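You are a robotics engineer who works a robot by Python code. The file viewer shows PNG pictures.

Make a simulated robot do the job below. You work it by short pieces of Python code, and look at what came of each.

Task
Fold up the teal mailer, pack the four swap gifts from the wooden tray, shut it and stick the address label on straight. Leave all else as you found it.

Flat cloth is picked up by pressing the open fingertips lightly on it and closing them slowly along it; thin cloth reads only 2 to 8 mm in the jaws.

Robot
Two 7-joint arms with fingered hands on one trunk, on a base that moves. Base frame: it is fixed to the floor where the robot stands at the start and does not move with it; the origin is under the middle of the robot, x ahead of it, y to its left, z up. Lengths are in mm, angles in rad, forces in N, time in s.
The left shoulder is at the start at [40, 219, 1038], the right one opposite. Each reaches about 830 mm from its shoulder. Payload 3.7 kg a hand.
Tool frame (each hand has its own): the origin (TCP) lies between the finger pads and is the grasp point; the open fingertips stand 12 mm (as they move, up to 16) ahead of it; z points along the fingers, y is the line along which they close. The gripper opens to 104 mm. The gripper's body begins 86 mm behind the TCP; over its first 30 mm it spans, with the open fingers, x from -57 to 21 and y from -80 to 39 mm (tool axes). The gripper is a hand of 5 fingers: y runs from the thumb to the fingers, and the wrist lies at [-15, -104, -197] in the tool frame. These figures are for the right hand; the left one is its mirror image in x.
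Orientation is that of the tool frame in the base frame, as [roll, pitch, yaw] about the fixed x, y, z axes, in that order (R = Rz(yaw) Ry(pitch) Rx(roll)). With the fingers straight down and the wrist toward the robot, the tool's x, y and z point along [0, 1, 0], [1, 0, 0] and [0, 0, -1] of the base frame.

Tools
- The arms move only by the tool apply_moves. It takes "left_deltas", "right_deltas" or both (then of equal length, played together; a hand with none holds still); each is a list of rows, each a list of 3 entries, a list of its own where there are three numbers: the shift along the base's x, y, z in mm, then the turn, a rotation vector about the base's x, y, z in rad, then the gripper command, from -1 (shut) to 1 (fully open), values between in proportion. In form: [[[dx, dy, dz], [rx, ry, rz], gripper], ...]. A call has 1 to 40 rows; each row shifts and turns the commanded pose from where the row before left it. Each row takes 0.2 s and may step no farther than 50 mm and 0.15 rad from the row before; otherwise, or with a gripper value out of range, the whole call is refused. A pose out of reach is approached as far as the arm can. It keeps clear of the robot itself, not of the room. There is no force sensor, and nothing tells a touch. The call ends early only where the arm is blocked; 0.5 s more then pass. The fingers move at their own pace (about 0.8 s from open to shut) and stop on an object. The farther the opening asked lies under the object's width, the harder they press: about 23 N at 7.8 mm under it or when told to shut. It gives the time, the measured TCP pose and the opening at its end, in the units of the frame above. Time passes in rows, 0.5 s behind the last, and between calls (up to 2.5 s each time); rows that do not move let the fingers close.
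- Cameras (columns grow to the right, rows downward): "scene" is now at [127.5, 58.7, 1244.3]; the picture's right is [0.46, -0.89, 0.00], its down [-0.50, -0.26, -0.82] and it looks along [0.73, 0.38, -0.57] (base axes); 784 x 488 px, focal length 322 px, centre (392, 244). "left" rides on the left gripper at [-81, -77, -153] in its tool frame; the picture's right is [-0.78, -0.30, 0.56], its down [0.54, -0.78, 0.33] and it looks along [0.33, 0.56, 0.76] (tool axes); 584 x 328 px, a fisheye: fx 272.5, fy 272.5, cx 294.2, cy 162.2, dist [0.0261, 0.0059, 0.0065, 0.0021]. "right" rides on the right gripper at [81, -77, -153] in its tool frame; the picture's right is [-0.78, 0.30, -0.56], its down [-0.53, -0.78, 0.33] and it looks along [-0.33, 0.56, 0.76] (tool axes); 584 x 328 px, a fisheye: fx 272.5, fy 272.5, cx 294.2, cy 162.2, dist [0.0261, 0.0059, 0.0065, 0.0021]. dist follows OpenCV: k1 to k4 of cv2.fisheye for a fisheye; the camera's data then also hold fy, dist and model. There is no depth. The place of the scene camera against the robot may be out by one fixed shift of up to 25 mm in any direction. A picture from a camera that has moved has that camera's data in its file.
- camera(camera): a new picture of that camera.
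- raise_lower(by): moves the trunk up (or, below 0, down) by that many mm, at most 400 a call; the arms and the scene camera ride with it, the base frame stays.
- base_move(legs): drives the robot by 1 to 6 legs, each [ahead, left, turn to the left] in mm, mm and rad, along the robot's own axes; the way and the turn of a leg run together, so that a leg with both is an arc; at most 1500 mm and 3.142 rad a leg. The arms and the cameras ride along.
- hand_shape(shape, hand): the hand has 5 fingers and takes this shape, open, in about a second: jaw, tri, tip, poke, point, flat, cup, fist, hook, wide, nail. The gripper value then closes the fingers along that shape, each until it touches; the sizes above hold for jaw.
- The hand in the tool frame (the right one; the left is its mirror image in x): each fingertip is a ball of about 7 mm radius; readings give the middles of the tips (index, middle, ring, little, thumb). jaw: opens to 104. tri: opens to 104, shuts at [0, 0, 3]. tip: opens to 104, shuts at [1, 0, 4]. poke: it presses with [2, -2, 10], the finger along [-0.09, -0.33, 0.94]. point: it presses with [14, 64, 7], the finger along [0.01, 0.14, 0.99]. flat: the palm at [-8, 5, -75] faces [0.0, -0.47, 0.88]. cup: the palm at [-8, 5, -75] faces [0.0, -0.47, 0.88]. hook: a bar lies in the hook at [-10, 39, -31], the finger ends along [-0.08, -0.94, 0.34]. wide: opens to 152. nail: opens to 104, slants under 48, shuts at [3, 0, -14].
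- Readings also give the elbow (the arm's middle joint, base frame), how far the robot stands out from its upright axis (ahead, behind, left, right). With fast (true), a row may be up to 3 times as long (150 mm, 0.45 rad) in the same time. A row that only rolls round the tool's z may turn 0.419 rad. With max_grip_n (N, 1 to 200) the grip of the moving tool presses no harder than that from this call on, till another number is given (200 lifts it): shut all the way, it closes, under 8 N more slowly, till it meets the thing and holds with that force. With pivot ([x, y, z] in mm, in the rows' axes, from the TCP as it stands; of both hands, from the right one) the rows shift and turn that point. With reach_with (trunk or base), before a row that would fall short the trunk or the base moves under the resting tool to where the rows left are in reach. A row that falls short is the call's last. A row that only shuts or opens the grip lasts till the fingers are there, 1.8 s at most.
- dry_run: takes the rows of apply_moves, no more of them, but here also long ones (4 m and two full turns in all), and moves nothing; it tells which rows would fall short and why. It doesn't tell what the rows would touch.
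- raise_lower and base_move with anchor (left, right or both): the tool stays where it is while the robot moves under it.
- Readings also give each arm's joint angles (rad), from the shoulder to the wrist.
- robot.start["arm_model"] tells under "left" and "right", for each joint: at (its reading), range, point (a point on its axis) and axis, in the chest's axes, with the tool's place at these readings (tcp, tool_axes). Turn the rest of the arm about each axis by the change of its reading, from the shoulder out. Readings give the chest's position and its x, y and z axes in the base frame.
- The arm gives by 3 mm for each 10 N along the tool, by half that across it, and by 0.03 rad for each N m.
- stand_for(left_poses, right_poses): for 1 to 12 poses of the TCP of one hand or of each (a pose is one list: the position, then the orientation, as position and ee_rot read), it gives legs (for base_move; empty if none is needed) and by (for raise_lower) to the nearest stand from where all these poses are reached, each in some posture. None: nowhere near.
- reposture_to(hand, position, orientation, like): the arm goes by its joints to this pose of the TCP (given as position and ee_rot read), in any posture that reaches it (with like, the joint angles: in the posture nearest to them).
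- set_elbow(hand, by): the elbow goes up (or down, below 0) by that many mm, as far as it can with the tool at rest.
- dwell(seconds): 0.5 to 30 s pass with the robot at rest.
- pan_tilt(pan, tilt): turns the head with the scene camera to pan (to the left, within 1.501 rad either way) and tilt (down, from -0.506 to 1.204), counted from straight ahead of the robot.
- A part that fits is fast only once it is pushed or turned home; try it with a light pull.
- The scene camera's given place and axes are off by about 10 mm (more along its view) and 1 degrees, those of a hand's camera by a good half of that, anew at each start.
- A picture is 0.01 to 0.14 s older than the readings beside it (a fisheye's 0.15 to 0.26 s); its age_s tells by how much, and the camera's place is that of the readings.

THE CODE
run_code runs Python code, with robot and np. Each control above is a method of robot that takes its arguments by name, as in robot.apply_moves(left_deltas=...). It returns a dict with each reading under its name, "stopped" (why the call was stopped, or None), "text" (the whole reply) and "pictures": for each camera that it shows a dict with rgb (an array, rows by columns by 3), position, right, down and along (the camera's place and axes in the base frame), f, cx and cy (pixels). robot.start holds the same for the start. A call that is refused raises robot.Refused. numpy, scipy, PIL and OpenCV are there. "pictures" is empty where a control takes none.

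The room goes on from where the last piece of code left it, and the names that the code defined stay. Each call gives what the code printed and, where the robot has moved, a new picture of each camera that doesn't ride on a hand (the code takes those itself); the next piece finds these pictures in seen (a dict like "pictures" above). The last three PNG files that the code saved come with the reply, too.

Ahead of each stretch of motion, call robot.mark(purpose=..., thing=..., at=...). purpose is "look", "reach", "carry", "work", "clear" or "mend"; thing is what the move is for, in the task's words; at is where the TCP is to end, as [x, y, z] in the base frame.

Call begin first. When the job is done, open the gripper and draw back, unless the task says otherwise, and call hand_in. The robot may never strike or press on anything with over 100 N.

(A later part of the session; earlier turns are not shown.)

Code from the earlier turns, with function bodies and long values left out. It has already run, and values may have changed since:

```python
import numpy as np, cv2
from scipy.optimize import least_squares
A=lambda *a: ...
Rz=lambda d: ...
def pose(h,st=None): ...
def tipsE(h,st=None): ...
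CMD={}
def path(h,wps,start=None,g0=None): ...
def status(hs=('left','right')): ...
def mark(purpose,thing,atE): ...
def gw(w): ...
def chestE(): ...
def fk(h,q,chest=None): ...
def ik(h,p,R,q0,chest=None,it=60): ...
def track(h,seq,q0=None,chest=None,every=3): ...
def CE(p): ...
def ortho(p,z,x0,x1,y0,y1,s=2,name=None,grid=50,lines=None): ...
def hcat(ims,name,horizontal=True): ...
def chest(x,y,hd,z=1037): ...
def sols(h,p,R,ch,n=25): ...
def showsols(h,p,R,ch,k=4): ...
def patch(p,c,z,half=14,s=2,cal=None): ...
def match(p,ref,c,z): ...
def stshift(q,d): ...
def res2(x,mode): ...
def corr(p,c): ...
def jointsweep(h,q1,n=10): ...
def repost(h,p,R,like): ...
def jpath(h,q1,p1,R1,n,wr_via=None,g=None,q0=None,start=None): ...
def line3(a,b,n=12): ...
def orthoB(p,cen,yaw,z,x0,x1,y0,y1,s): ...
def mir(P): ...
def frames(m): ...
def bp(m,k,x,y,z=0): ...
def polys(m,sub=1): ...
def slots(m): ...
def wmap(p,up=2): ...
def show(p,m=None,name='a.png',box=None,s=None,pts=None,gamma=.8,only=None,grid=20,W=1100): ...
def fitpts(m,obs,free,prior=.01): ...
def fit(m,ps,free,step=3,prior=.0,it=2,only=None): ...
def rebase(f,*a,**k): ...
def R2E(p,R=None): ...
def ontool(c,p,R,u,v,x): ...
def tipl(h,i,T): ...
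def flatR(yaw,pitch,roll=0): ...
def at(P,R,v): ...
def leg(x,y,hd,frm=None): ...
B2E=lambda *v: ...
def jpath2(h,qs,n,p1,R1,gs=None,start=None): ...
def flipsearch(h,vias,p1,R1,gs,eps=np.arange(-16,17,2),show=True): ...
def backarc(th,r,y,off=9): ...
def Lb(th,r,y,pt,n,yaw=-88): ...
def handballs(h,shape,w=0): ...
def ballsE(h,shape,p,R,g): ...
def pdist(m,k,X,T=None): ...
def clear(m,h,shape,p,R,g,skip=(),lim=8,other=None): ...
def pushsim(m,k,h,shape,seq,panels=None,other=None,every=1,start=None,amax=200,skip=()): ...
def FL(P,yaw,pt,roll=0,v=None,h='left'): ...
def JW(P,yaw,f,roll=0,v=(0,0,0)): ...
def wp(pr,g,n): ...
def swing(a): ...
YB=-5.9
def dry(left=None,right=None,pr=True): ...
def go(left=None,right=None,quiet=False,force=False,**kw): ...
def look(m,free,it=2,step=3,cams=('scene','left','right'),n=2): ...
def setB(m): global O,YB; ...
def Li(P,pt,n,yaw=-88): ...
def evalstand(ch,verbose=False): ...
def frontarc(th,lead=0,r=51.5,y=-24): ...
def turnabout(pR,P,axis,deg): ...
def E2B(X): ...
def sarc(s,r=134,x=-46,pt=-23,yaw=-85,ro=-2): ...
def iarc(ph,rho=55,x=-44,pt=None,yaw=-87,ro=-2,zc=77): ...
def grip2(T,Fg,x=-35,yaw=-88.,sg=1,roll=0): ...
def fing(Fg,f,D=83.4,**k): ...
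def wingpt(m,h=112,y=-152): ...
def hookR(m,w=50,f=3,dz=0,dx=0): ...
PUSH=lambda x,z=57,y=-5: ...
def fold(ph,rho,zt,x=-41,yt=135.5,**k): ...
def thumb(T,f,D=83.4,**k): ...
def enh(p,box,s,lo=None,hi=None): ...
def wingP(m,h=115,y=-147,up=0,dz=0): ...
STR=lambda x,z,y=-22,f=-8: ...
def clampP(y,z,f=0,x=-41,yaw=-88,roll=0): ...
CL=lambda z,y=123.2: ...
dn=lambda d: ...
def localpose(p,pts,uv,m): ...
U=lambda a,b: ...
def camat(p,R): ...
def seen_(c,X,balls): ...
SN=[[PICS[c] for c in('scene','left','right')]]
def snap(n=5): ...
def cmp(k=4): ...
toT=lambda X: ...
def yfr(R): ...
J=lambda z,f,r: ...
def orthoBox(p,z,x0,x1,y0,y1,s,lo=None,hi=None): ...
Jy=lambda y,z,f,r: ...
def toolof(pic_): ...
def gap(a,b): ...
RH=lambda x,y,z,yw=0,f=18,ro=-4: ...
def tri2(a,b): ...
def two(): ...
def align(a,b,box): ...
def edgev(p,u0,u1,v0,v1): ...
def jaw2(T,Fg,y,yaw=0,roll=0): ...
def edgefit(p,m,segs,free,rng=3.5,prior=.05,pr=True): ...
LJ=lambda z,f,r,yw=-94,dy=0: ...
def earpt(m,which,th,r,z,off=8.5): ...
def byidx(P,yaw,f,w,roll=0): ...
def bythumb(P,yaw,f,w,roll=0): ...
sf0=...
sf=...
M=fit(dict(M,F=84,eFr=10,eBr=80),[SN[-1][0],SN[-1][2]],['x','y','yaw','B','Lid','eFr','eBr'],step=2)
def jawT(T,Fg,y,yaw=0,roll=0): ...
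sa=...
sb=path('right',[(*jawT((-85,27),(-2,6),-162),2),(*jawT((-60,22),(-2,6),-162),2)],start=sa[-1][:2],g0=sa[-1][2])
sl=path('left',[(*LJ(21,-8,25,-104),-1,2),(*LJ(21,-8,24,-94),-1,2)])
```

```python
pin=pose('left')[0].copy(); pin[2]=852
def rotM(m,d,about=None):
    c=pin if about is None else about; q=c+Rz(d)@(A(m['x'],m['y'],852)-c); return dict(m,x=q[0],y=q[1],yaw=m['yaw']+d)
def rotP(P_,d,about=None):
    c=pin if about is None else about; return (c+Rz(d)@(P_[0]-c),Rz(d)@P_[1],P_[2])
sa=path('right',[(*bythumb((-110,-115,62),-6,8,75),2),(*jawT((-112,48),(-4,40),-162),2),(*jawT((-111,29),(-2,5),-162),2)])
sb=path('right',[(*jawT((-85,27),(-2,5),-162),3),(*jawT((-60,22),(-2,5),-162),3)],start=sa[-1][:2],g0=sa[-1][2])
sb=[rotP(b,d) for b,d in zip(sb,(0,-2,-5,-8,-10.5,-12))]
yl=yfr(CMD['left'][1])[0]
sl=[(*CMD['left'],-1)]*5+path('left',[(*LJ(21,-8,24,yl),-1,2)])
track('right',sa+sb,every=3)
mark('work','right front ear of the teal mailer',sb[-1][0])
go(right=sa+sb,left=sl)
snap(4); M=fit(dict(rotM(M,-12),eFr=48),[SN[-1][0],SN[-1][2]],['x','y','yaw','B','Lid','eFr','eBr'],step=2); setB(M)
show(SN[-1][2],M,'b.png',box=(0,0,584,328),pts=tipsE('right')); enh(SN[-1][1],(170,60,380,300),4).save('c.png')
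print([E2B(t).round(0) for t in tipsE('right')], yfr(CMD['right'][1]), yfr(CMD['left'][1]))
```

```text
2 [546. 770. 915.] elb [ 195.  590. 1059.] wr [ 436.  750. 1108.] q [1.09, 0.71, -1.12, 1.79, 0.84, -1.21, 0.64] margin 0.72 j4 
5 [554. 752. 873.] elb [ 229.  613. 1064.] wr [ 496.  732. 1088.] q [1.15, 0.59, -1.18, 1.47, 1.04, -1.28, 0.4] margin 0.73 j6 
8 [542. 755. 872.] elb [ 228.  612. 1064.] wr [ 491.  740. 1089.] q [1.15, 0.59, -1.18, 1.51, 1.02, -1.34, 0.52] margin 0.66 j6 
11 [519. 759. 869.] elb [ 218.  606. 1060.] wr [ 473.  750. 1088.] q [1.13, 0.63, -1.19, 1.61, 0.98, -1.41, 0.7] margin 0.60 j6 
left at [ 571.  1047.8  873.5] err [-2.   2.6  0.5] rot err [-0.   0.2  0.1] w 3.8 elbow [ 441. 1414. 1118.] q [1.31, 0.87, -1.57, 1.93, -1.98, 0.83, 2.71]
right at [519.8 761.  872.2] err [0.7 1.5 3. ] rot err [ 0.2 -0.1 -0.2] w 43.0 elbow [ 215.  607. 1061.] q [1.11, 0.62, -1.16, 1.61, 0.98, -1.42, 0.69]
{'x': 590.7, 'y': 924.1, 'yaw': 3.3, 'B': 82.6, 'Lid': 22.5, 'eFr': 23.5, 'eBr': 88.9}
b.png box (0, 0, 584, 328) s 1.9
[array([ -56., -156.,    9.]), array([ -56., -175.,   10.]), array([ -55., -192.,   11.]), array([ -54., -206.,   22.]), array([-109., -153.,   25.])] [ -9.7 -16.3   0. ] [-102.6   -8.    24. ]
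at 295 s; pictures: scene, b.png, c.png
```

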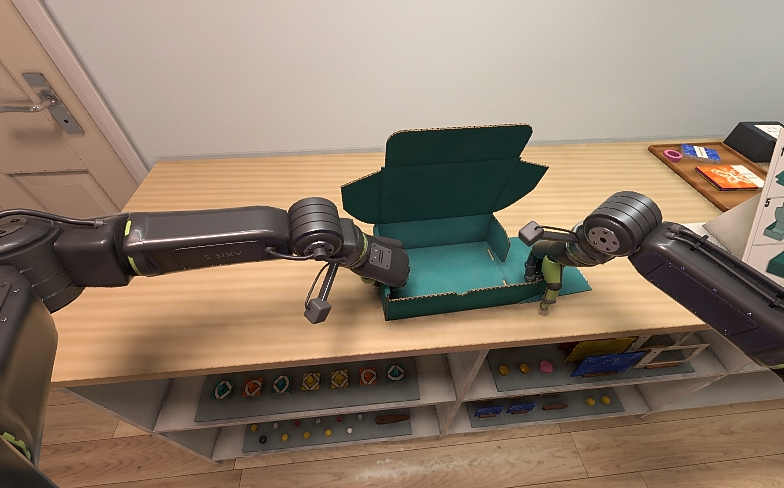

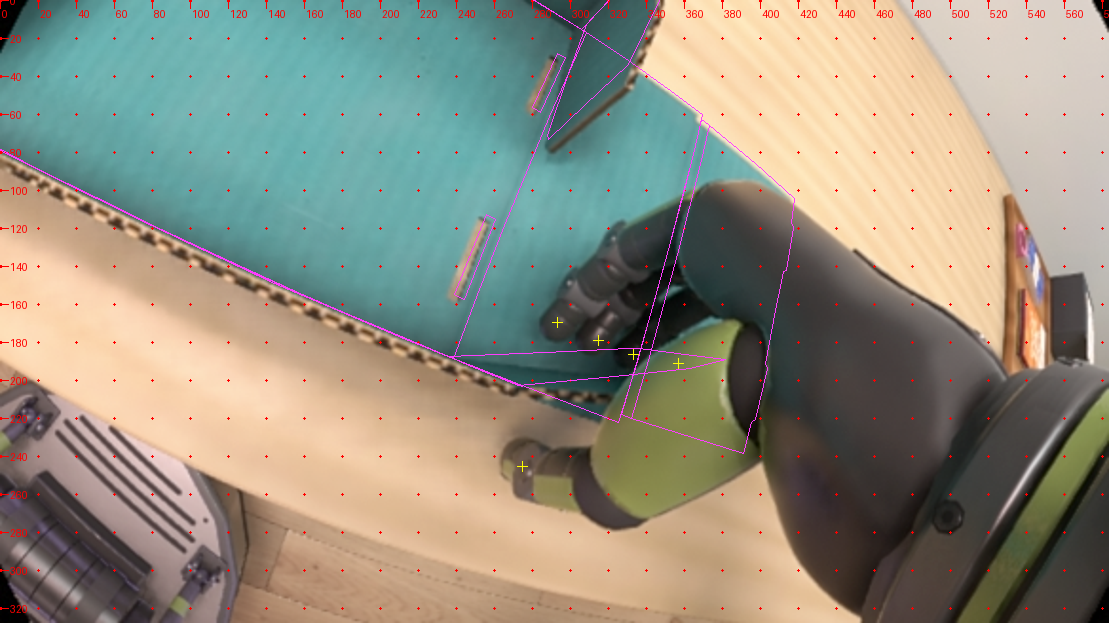

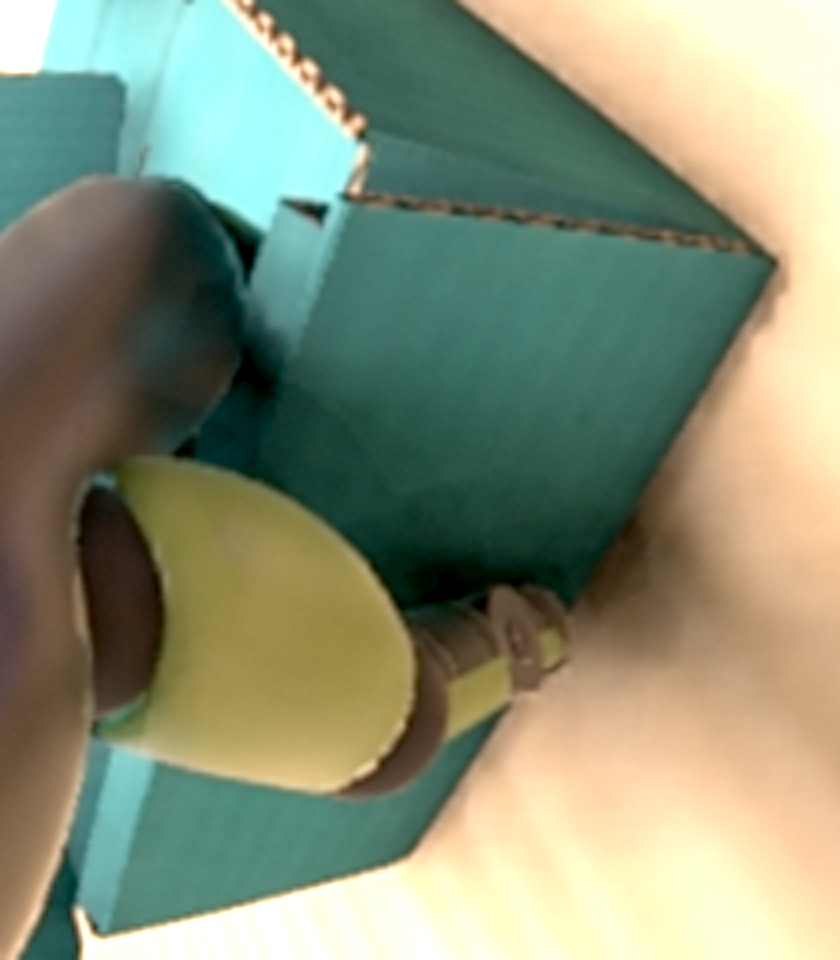

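```python
M.update(eFr=5,eBr=84)
sa=path('right',[(*jawT((-110,31),(-45,15),-159,-7),1),(*jawT((-111,31),(-6,13),-162),2),(*jawT((-108,28),(-2,5),-162),1)])
sb=path('right',[(*jawT((-85,27),(-2,5),-162),2),(*jawT((-58,22),(-2,5),-162),2)],start=sa[-1][:2],g0=sa[-1][2])
for b in sa: print(E2B(b[0]).round(0),yfr(b[1]),round((b[2]+1)*52),clear(M,'right','jaw',*b))
cl=E2B(CMD['left'][0]); print(cl)
sl=[(*CMD['left'],-1)]*5+path('left',[(*LJ(21,-8,24,-96),-1,2)])
mark('work','right front ear of the teal mailer',sb[-1][0])
go(right=sa+sb,left=sl)
snap(4); M=fit(dict(M,eFr=48),[SN[-1][0],SN[-1][2]],['x','y','yaw','B','Lid','eFr'],step=2); setB(M)
show(SN[-1][2],M,'b.png',box=(0,0,584,328),pts=tipsE('right')); enh(SN[-1][1],(170,60,380,300),4).save('c.png')
print([E2B(t).round(0) for t in tipsE('right')], yfr(CMD['right'][1]), yfr(CMD['left'][1]))
```

```text
[ -77. -161.   27.] [ -7.  -13.8   0. ] 52 ['Sr-index 8']
[ -67. -165.   27.] [ -3.5 -11.8   0.1] 72 ['Sr-middle 7']
[ -57. -168.   26.] [-0.  -9.7 -0. ] 92 ['Sr-index 6']
[ -54. -168.   20.] [  0.  -12.2   0. ] 93 ['eFr-thumb 3', 'Sr-index -2', 'Pr-ring 3', 'Ir-ring 7', 'desk-index 0']
[-10.7 121.9  21. ]
left at [ 571.9 1046.4  874.9] err [-1.1  1.2  1.9] rot err [-0.4 -0.1 -0. ] w 2.6 elbow [ 445. 1413. 1114.] q [1.32, 0.86, -1.58, 1.96, -2.11, 0.86, 2.91]
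right at [573.8 756.4 870.4] err [1.7 1.7 1.2] rot err [ 0.3 -0.4  0.2] w 27.3 elbow [ 254.  637. 1070.] q [1.18, 0.48, -1.16, 1.3, 1.06, -1.34, 0.36]
{'x': 587.5, 'y': 926.8, 'yaw': 0.4, 'B': 85.7, 'Lid': 19.0, 'eFr': 54.7}
b.png box (0, 0, 584, 328) s 1.9
[array([   8., -163.,    8.]), array([  15., -180.,    7.]), array([  19., -197.,    9.]), array([  25., -210.,   20.]), array([ -41., -172.,   20.])] [  2.9 -16.9   0. ] [-93.1  -8.   24. ]
at 297 s; pictures: scene, b.png, c.png
```

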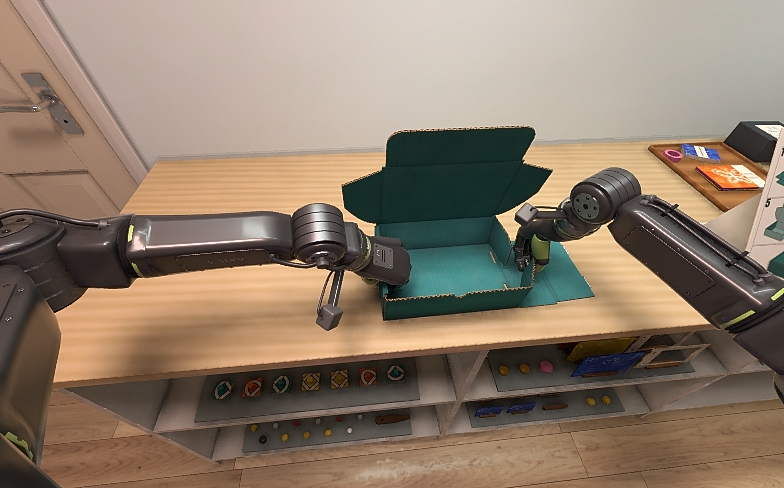

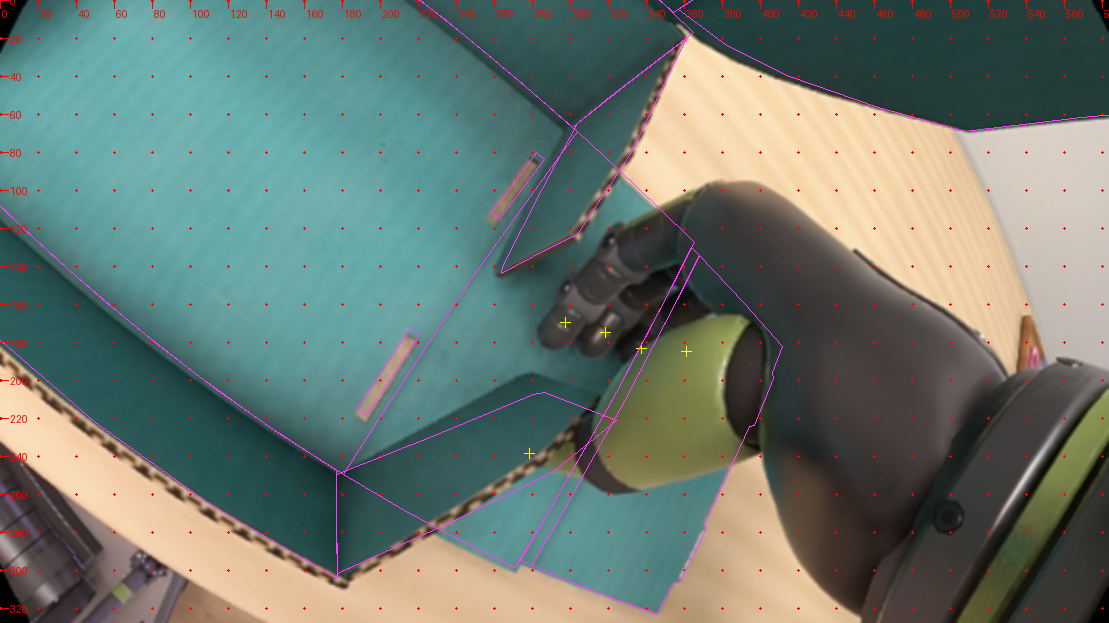

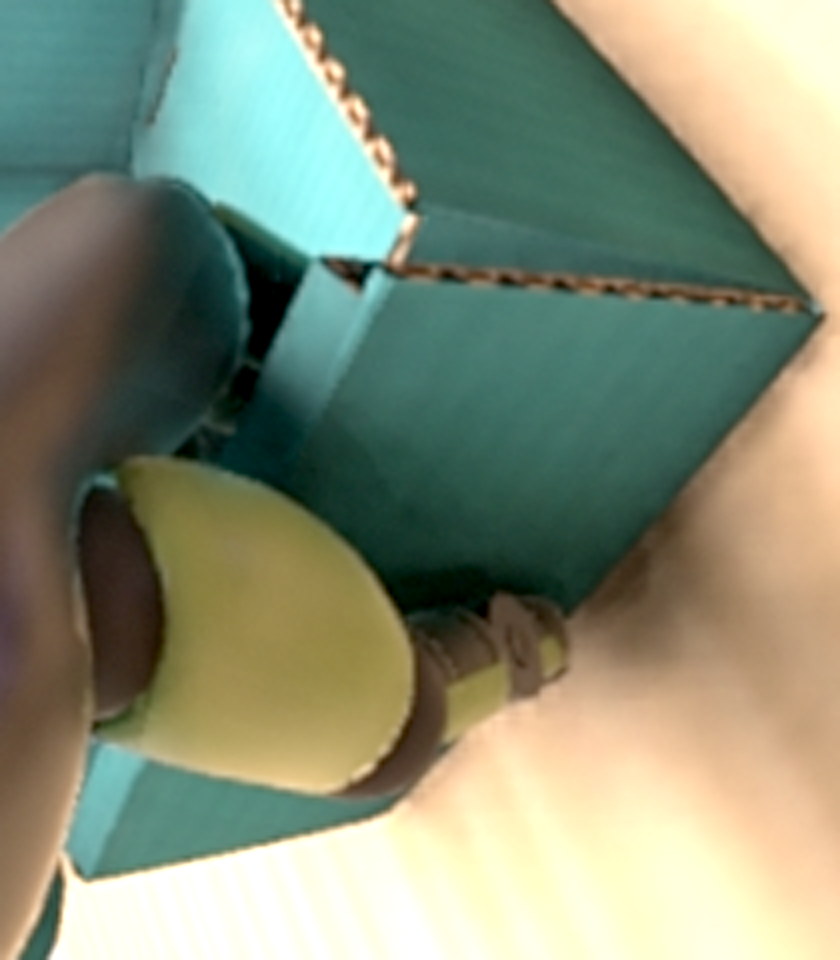

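```python
M.update(eFr=58,eBr=84); Lc=('left','jaw',*CMD['left'][:2],gw(10))
sf=path('right',[(*bythumb(earpt(M,'F',58,60,42,11),2,3,48),3),(*bythumb(earpt(M,'F',70,56,54),0,22,54),3),(*bythumb(earpt(M,'F',98,55,54),0,27,54),2),(*bythumb(earpt(M,'F',124,55,54),0,23,54),2),(*bythumb(earpt(M,'F',147,55,54),0,17,54),2)])
m=pushsim(M,'eFr','right','jaw',sf,other=Lc)
cl=E2B(CMD['left'][0]); print(cl)
sl=path('left',[(*LJ(18,-6,28,-94),-1,1),(*LJ(12,-6,30,-94),-1,2)]); track('left',sl)
mark('work','right front ear of the teal mailer',sf[-1][0])
go(right=sf,left=sl)
snap(4); M=fit(dict(M,eFr=155),[SN[-1][0],SN[-1][2]],['x','y','yaw','B','Lid','eFr'],step=2); setB(M)
show(SN[-1][2],M,'b.png',box=(0,0,584,328),pts=tipsE('right')); enh(SN[-1][1],(170,60,380,300),4).save('c.png')
print([E2B(t).round(0) for t in tipsE('right')], yfr(CMD['right'][1]), yfr(CMD['left'][1]))
```

```text
0 eFr 58  []
1 eFr 58  []
2 eFr 58  []
3 eFr 60 eFr by thumb at (-129,-183,-7) []
4 eFr 65 eFr by thumb at (-134,-181,-8) []
5 eFr 71 eFr by thumb at (-135,-179,-8) []
6 eFr 84 eFr by thumb at (-136,-178,-8) []
7 eFr 103 eFr by thumb at (-152,-166,-9) []
8 eFr 120 eFr by thumb at (-152,-167,-9) []
9 eFr 134 eFr by thumb at (-152,-169,-9) []
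10 eFr 146 eFr by thumb at (-153,-171,-9) []
11 eFr 157 eFr by thumb at (-153,-173,-8) []
[-13.7 118.5  21. ]
2 [ 573. 1045.  864.] elb [ 437. 1420. 1100.] wr [ 493. 1136. 1052.] q [1.23, 0.89, -1.56, 2.0, -2.29, 0.81, 2.94] margin 0.06 j7 
left at [ 570.7 1046.3  867.6] err [-2.3  1.1  3.6] rot err [-0.2  0.1  0.3] w 2.7 elbow [ 435. 1422. 1092.] q [1.19, 0.89, -1.5, 2.02, -2.29, 0.85, 2.93]
right at [570.1 847.  922. ] err [-0.3  2.3 -0.7] rot err [-0.1  0.1 -0.2] w 53.7 elbow [ 211.  625. 1021.] q [0.97, 0.56, -1.12, 1.91, 0.4, -1.19, 0.91]
{'x': 586.2, 'y': 926.3, 'yaw': 1.4, 'B': 83.6, 'Lid': 21.3, 'eFr': 156.9}
b.png box (0, 0, 584, 328) s 1.9
[array([ 15., -74.,  76.]), array([ 15., -90.,  76.]), array([  13., -108.,   80.]), array([  13., -121.,   93.]), array([-50., -77.,  56.])] [-1. 17.  0.] [-95.  -6.  30.]
at 300 s; pictures: scene, b.png, c.png
```

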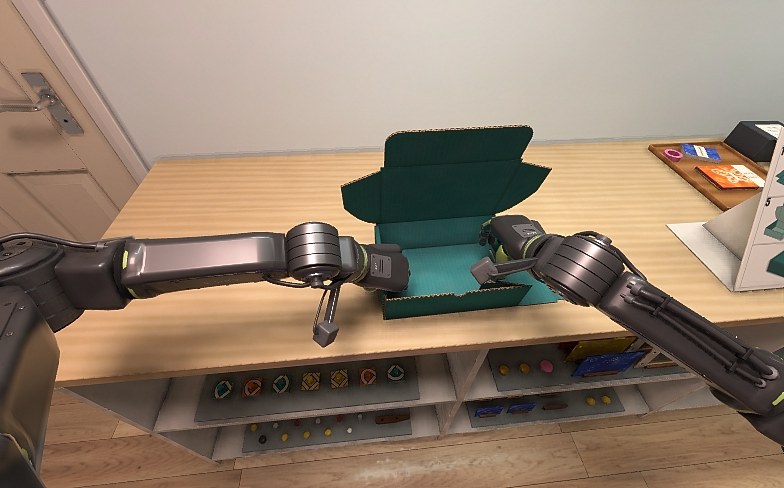

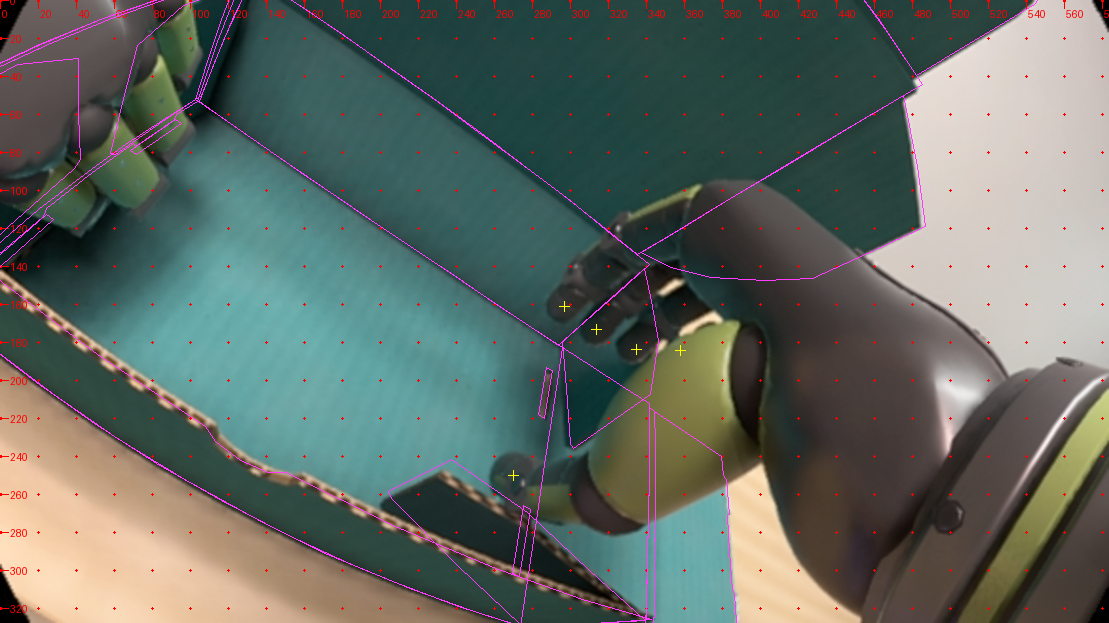

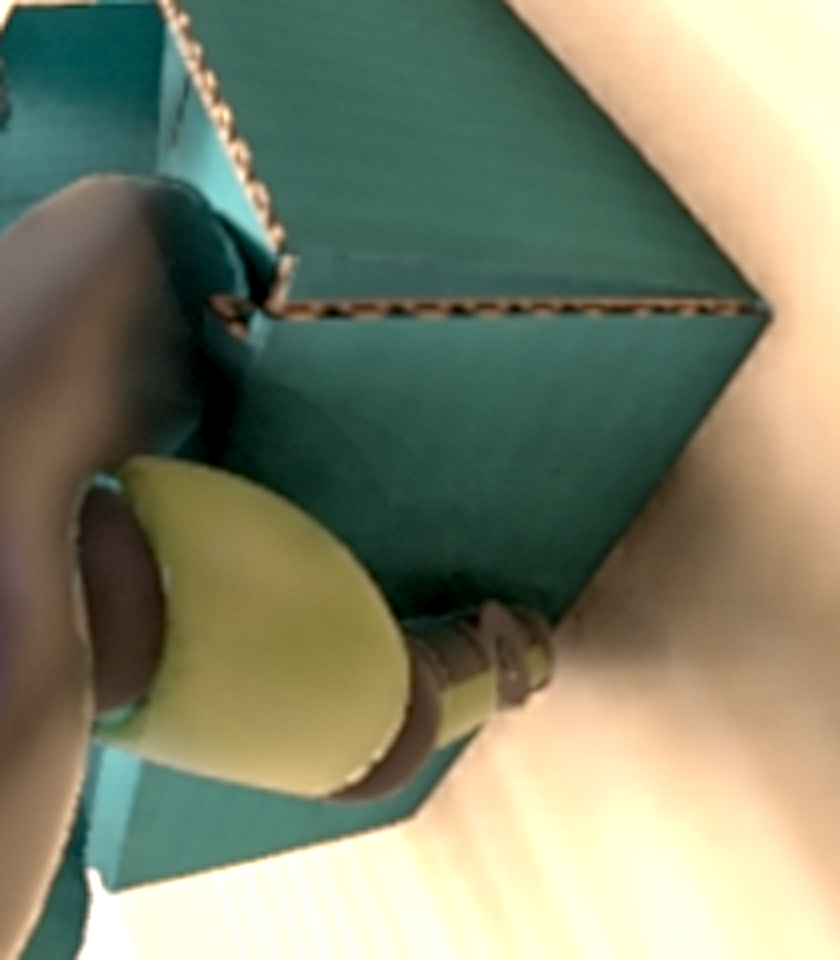

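```python
M.update(eFr=82,eBr=84)
def span(T,I,roll=-8):
    "right jaw with thumb tip at T and index tip at I (box frame)"
    T,I=A(T),A(I); D=np.linalg.norm(I-T); w=np.sqrt(D**2-37)-15; d=A(6,15+w,1)
    def f(x): return (JW((0,0,0),x[0],x[1],roll)[1]@d)-Rz(YB)@(I-T)
    o=least_squares(f,[0,0]); return byidx(I,o.x[0],o.x[1],w,roll)
def top(m,which,r,up=0):
    k='eBr' if which=='B' else 'eFr'; s=1 if which=='B' else -1
    h=72-3.5*r/52.5 if r<=52.5 else 68.5-11.5*(r-52.5)/24.5
    return E2B(bp(m,k,s*(81.5+h),-123.5-r,-1))+A(0,0,up)
H_=span(top(M,'F',48,17),top(M,'B',48,17)); print(E2B(H_[0]),yfr(H_[1]),(H_[2]+1)*52)
sr=path('right',[(*bythumb((-46,-90,88),-2,10,58,-3),2),(*H_,3)])
for b in sr: print(E2B(b[0]).round(0),clear(M,'right','jaw',*b,lim=15))
print(clear(dict(M,B=91,F=91),'right','jaw',*span(top(dict(M,F=91),'F',48,7),top(dict(M,B=91),'B',48,7)),lim=15))
mark('reach','right ears of the teal mailer',sr[-1][0])
go(right=sr)
snap(6); M=fit(M,[SN[-1][0],SN[-1][2]],['x','y','yaw','B','Lid'],step=2); setB(M)
show(SN[-1][2],M,'b.png',box=(120,60,420,328),pts=tipsE('right'),gamma=.6); show(SN[-1][0],M,'a.png',box=(440,170,600,320),pts=tipsE('right'))
print([E2B(t).round(1) for t in tipsE('right')])
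```

```text
[   0.4 -132.8   94.4] [-2.8  1.5 -8. ] 68.18583160276684
[-14. -85.  89.] []
[-10. -91.  97.] []
[  -6. -101.   97.] []
[  -3. -115.   97.] ['eBr-middle 15']
[   0. -133.   94.] ['eFr-thumb 8', 'eBr-index 9']
['Lid-palm 9', 'eFr-thumb -2', 'eBr-index -1', 'Wr-palm 9']
right at [590.8 796.1 945.4] err [ 0.9  2.6 -1. ] rot err [ 0.2  0.1 -0.2] w 66.2 elbow [ 255.  638. 1068.] q [1.18, 0.48, -1.11, 1.64, 0.7, -1.42, 0.67]
{'x': 590.7, 'y': 924.5, 'yaw': 0.9, 'B': 83.8, 'Lid': 21.7}
b.png box (120, 60, 420, 328) s 3.3
a.png box (440, 170, 600, 320) s 5.9
[array([  39.7, -124.6,   89.4]), array([  39.4, -142.1,   92. ]), array([  37.5, -157.5,   97.9]), array([  35.5, -170.3,  112.4]), array([ -44.5, -127.1,   88.9])]
at 301 s; pictures: scene, b.png, a.png
```

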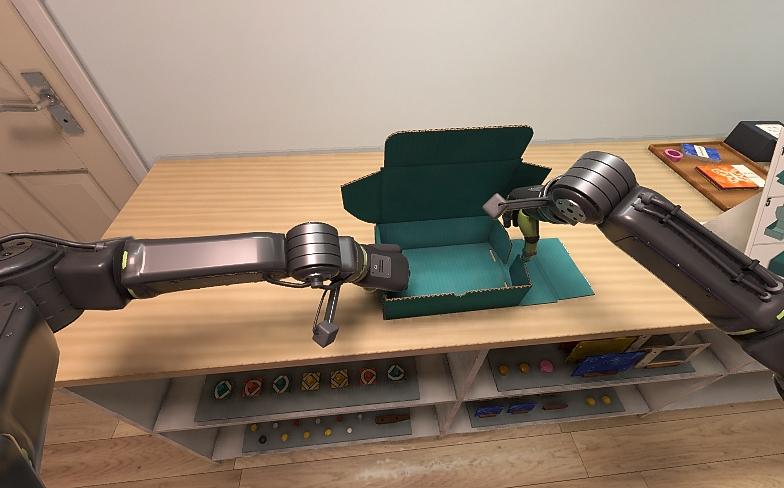

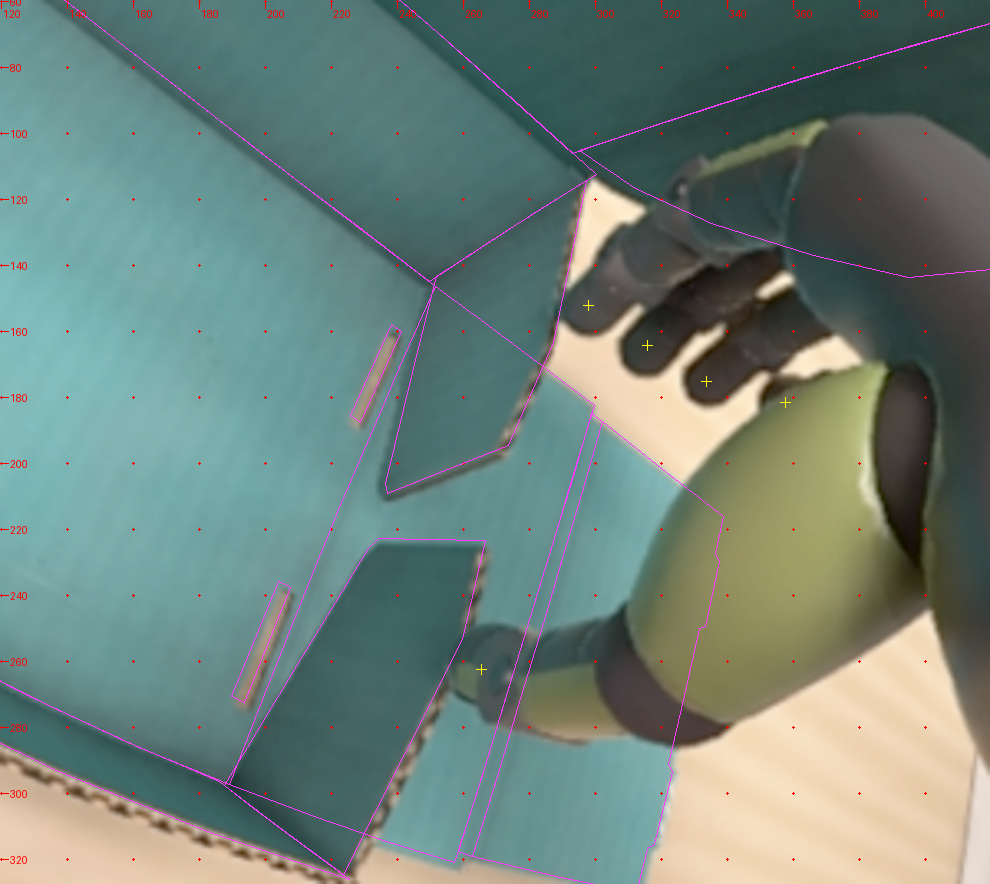

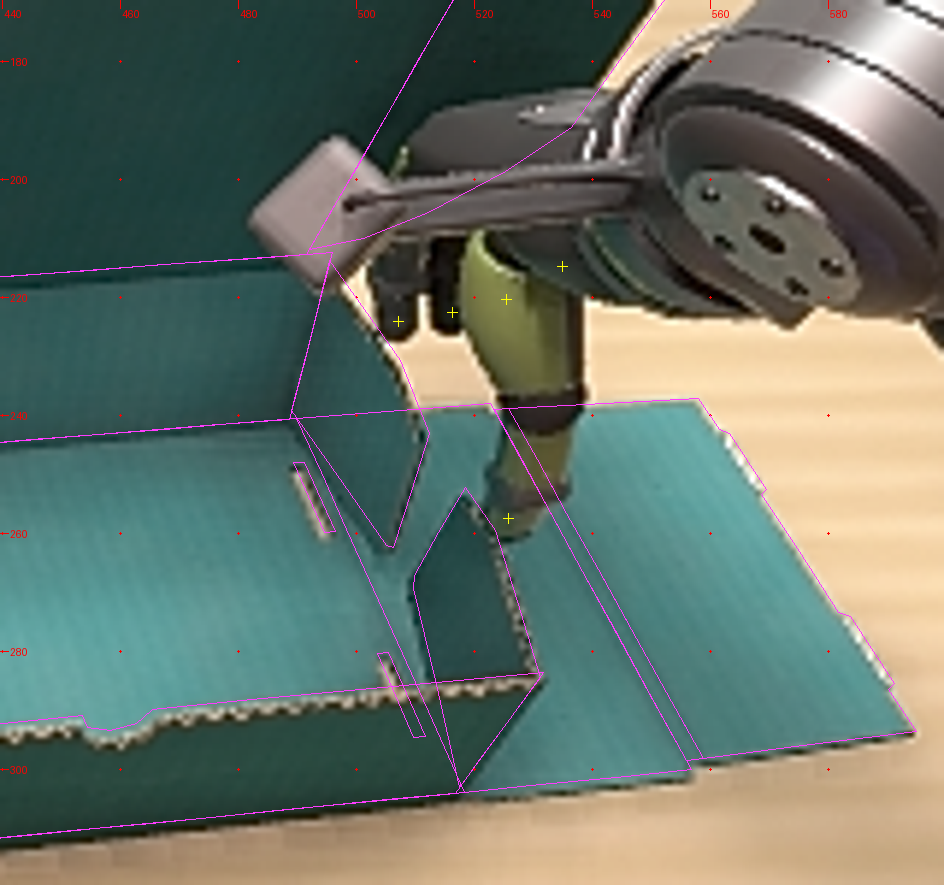

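```python
def comp(P_,h='right'):
    e=pose(h)[0]-CMD[h][0]; e[2]=0; return (P_[0]-e,)+tuple(P_[1:])
cl=E2B(CMD['left'][0])
sl=path('left',[(*LJ(21,-6,30,-95),-1,2)])
mark('work','front and back walls of the teal mailer: stand them upright',CMD['right'][0]-A(0,0,18))
go(left=sl,max_grip_n=5)
K=[comp(span(top(dict(M,F=a),'F',46,u),top(dict(M,B=a),'B',46,u))) for a,u in((84,9),(85,4.5),(90.5,4.5))]
sr=path('right',[(*K[0],1),(*K[1],1),(*K[2],3)])
go(right=sr,max_grip_n=200); status(['left'])
snap(6); M=fit(dict(M,F=89,B=89),[SN[-1][0],SN[-1][2]],['x','y','yaw','B','Lid','F'],step=2); setB(M)
show(SN[-1][2],M,'b.png',box=(120,60,420,328),pts=tipsE('right'),gamma=.6); enh(SN[-1][1],(170,60,380,300),4).save('c.png')
print([E2B(t).round(1) for t in tipsE('right')])
```

```text
left at [ 571.  1046.9  873.4] err [-2.   1.7  0.4] rot err [-0.1  0.1  0.2] w 5.0 elbow [ 431. 1424. 1083.] q [1.14, 0.9, -1.42, 2.02, -2.27, 0.88, 2.88]
right at [591.6 790.8 932.3] err [-0.3  1.7  3.4] rot err [ 0.2 -0.5  0.1] w 50.5 elbow [ 250.  637. 1062.] q [1.15, 0.48, -1.11, 1.63, 0.66, -1.39, 0.68]
left at [ 571.3 1047.2  872.6] err [-1.7  2.  -0.4] rot err [-0.2  0.   0.1] w 4.2 elbow [ 432. 1425. 1083.] q [1.14, 0.89, -1.42, 2.02, -2.26, 0.87, 2.87]
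{'x': 588.7, 'y': 925.5, 'yaw': 0.9, 'B': 87.9, 'Lid': 21.7, 'F': 85.7}
b.png box (120, 60, 420, 328) s 3.3
[array([  30.9, -131.8,   77.5]), array([  33.6, -148.9,   79.2]), array([  35. , -164.6,   85.8]), array([  36.2, -176.3,   98.7]), array([ -33.6, -132.8,   76.8])]
at 305 s; pictures: scene, b.png, c.png
```

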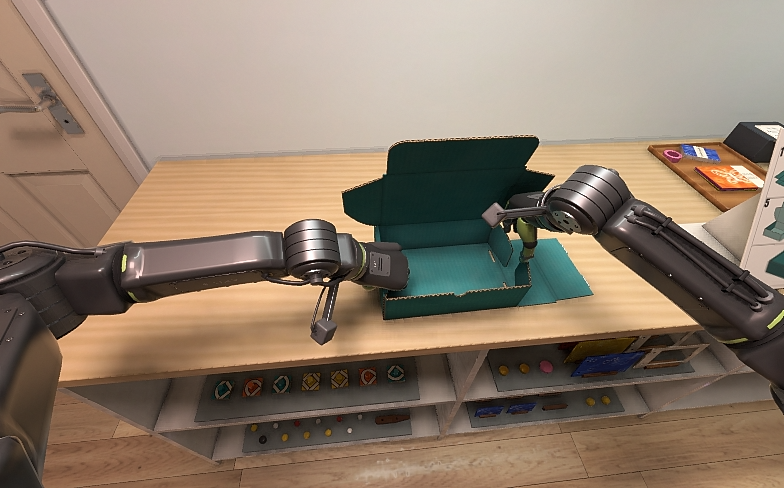

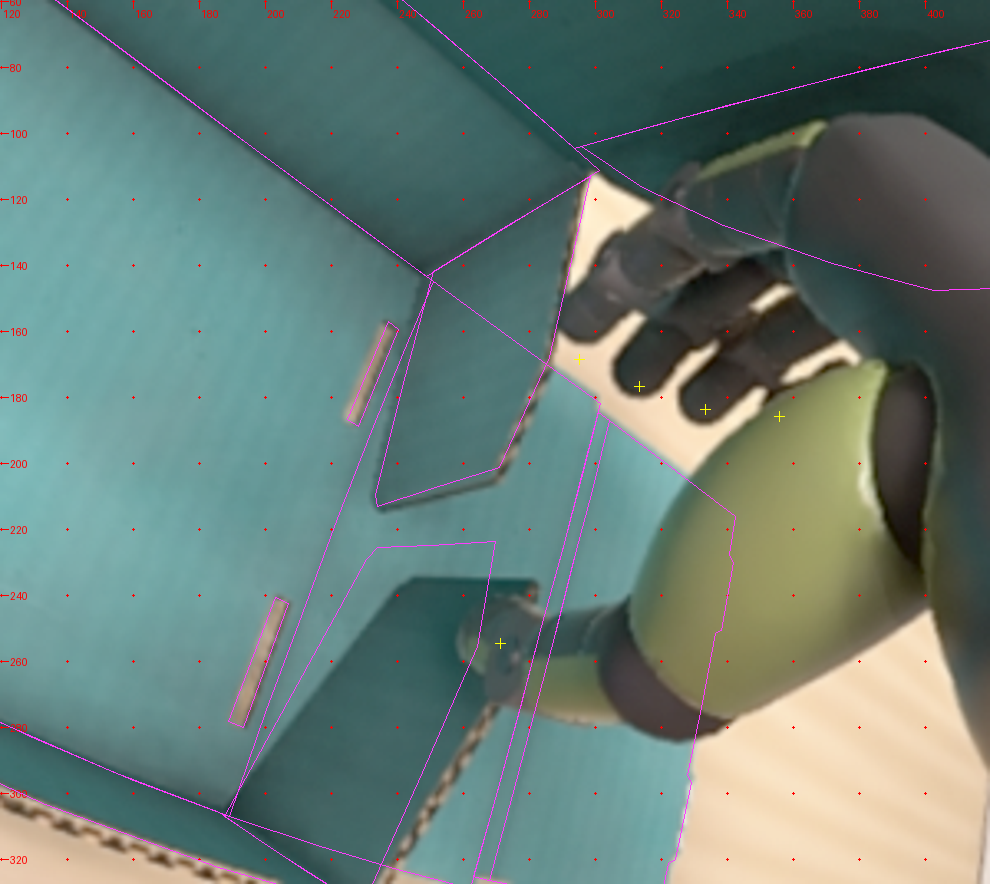

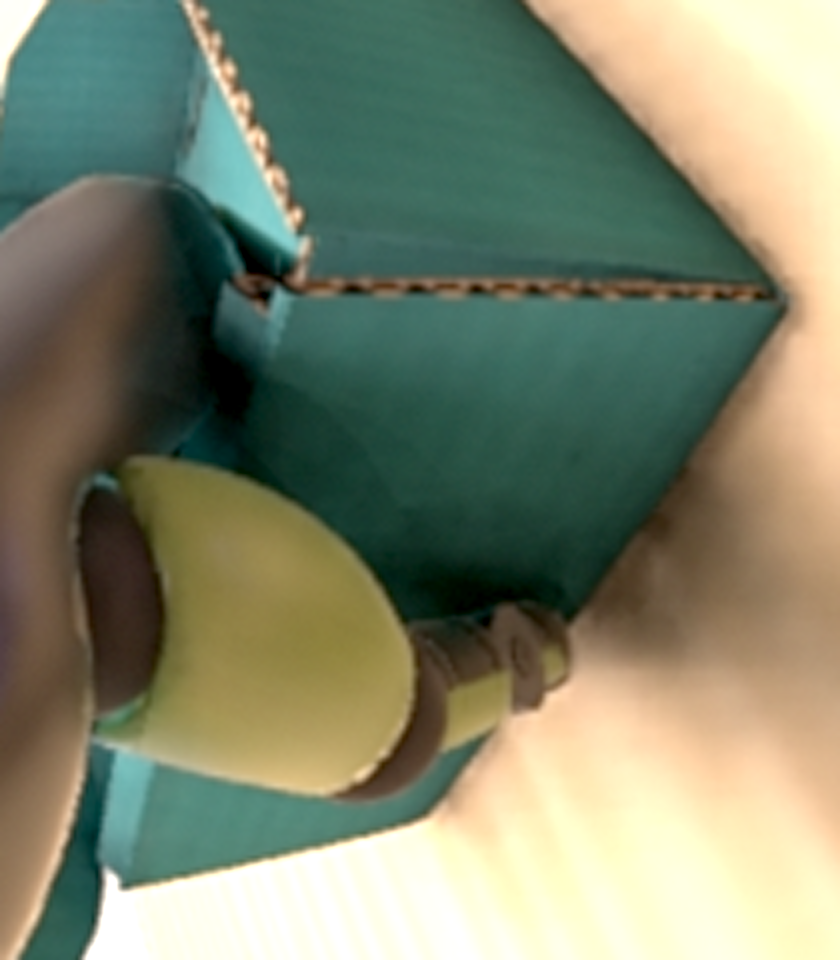

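```python
cl=E2B(CMD['left'][0]); print(cl,yfr(CMD['left'][1]))
sl=path('left',[(*LJ(22,-2,17,-94),-1,2),(*LJ(22,2,6,-92),-1,2)])
mm=dict(M,F=84.5,eFr=80); Lc=('left','jaw',*sl[-1][:2],gw(10))
print(clear(mm,*Lc,skip=('Sl','Il','eFl','eBl'),lim=15))
sr=path('right',[(*byidx((28,-128,100),-3,5,46,-8),2),(*RH(-45,-10,110,-4,16,-5),-.7,4),(*RH(-108,98,100,-8,22,-4),-1,3),(*RH(-110,110,62,-8,24,-4),-1,2)])
for b in sr: print(E2B(b[0]).round(0),clear(mm,'right','jaw',*b,other=Lc,lim=10))
sp=path('right',[(*RH(-88,110,62,-8,24,-4),-1,6)],start=sr[-1][:2],g0=-1)
pushsim(mm,'F','right','jaw',sp,other=Lc,start=sr[-1]); track('right',sr+sp)
print(gap(Lc,('right','jaw',*RH(-69,118,80,0,22,-4),-1)))
```

```text
[-13.8 119.9  21. ] [-95.  -6.  30.]
['base-index 11', 'Pl-palm 14', 'desk-index 13']
[  -0. -135.   92.] ['eFr-thumb 6']
[  -3. -132.  102.] []
[  -9. -117.  107.] []
[-20. -87. 110.] []
[-35. -50. 112.] []
[-51. -14. 113.] []
[-74.  27. 112.] []
[-101.   69.  108.] []
[-115.   95.  102.] []
[-116.  103.   88.] []
[-117.  107.   64.] ['F-index 6']
0 F 84  []
1 F 86 F by index at (-157,111,-8) []
2 F 88 F by index at (-157,111,-8) []
3 F 92 F by index at (-156,111,-8) ['Pl-index 6', 'Il-index 6']
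4 F 94 F by index at (-156,111,-7) ['eFl-index 8', 'Pl-index 4', 'Il-index 3', 'HANDS index-palm 29']
5 F 96 F by index at (-156,111,-7) ['Sl-index 8', 'Pl-index 3', 'Il-index 1', 'HANDS index-palm 25']
2 [582. 808. 959.] elb [ 247.  630. 1059.] wr [ 452.  824. 1140.] q [1.14, 0.5, -1.11, 1.78, 0.58, -1.42, 0.78] margin 0.59 j6 
5 [538. 911. 965.] elb [ 267.  669. 1033.] wr [ 383.  922. 1126.] q [1.08, 0.36, -1.21, 2.03, 0.32, -1.61, 1.06] margin 0.40 j6 
8 [ 473. 1018.  954.] elb [ 298.  759. 1007.] wr [ 303. 1038. 1098.] q [1.02, 0.06, -1.44, 2.1, 0.01, -1.94, 1.3] margin 0.07 j6 
11 [ 474. 1030.  916.] elb [289. 764. 992.] wr [ 299. 1051. 1054.] q [0.97, 0.05, -1.55, 2.04, -0.09, -1.87, 1.37] margin 0.13 j6 
14 [ 485. 1031.  916.] elb [291. 764. 995.] wr [ 310. 1051. 1054.] q [0.98, 0.05, -1.53, 2.0, -0.08, -1.84, 1.37] margin 0.17 j6 
16 [ 492. 1031.  916.] elb [293. 764. 997.] wr [ 318. 1051. 1054.] q [0.99, 0.05, -1.53, 1.98, -0.07, -1.82, 1.37] margin 0.19 j6 
(6, 'palm', 'index')
at 305 s; pictures: none, as the robot has not moved
```

```python
for f_,r_ in((2,0),(6,0),(8,-3),(10,-3)):
    Lc=('left','jaw',*LJ(22,f_,r_,-92),gw(10))
    print(f_,r_,clear(dict(mm,Lid=22),*Lc,skip=('Sl','Il','eFl','eBl'),lim=15),gap(Lc,('right','jaw',*RH(-70,118,80,0,22,-4),-1)))
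sl=path('left',[(*LJ(22,0,15,-94),-1,2),(*LJ(22,7,-1,-92),-1,2)])
mark('work','left wall of the teal mailer: clamp the ears',sl[-1][0])
go(left=sl,max_grip_n=5,quiet=True)
go(left=[(*CMD['left'],-1)]*2,max_grip_n=200,force=True)
sr=path('right',[(*byidx((28,-128,100),-3,5,46,-8),2),(*RH(-45,-10,110,-2,18,-5),-.7,4),(*RH(-106,98,100,0,26,-4),-1,3),(*RH(-110,110,62,0,26,-4),-1,2)])
mark('reach','front wall of the teal mailer',sr[-1][0])
go(right=sr)
snap(6); M=fit(mm,[SN[-1][0],SN[-1][2]],['x','y','yaw','B','Lid','F'],step=2); setB(M)
show(SN[-1][2],M,'b.png',box=(0,0,584,328),pts=tipsE('right'),gamma=.6); show(SN[-1][1],M,'c.png',box=(0,0,584,328),pts=tipsE('right'),gamma=.6)
print([E2B(t).round(1) for t in tipsE('right')])
```

```text
2 0 ['base-index 11', 'Wl-wrist 5', 'Pl-palm 14', 'desk-index 13'] (16, 'palm', 'index')
6 0 ['base-thumb 12', 'Wl-wrist 11', 'Pl-palm 12', 'desk-thumb 13'] (17, 'palm', 'index')
8 -3 ['base-thumb 11', 'Wl-wrist 6', 'Pl-palm 10', 'desk-thumb 12'] (22, 'palm', 'index')
10 -3 ['base-thumb 11', 'Wl-wrist 8', 'Pl-palm 10', 'desk-thumb 12'] (22, 'palm', 'index')
Traceback (most recent call last):
  File "code187", line 6, in <module>
    go(left=sl,max_grip_n=5,quiet=True)
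    ~~^^^^^^^^^^^^^^^^^^^^^^^^^^^^^^^^^
AssertionError: ('left', 2, np.float64(0.0), np.float64(0.1523395187245447))
at 305 s; pictures: none, as the robot has not moved
```

```python
sl=path('left',[(*LJ(22,7,-1,-92),-1,5)])
mark('work','left wall of the teal mailer: clamp the ears',sl[-1][0])
go(left=sl,max_grip_n=5,quiet=True)
go(left=[(*CMD['left'],-1)],max_grip_n=200,force=True)
sr=path('right',[(*byidx((28,-128,100),-3,5,46,-8),2),(*RH(-45,-10,110,-2,18,-5),-.7,4),(*RH(-106,98,100,0,26,-4),-1,3),(*RH(-110,110,62,0,26,-4),-1,2)])
mark('reach','front wall of the teal mailer',sr[-1][0])
go(right=sr)
snap(6); M=fit(mm,[SN[-1][0],SN[-1][2]],['x','y','yaw','B','Lid','F'],step=2); setB(M)
show(SN[-1][2],M,'b.png',box=(0,0,584,328),pts=tipsE('right'),gamma=.6); show(SN[-1][1],M,'c.png',box=(0,0,584,328),pts=tipsE('right'),gamma=.6)
print([E2B(t).round(1) for t in tipsE('right')])
```

```text
left at [ 570.8 1047.1  874.8] err [-2.1  2.   0.8] rot err [ 0.  -0.2 -0.2] w 4.1 elbow [ 431. 1418. 1082.] q [1.12, 0.87, -1.3, 1.66, -1.38, 0.88, 2.43]
right at [ 471.6 1031.1  914. ] err [ 0.7  1.6 -1.8] rot err [-0.  -0.2 -0.1] w 0.0 elbow [269. 743. 980.] q [0.92, 0.15, -1.52, 2.12, -0.15, -1.72, 1.27]
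{'x': 606.3, 'y': 929.2, 'yaw': 11.1, 'B': 87.0, 'Lid': 22.6, 'F': 65.4}
b.png box (0, 0, 584, 328) s 1.9
c.png box (0, 0, 584, 328) s 1.9
[array([-106.3,  130.6,   60.8]), array([-111.8,  114.4,   61.3]), array([-116.2,   98.1,   65.1]), array([-121.4,   84.3,   78.4]), array([-114.8,  126. ,   58.4])]
at 310 s; pictures: scene, b.png, c.png
```

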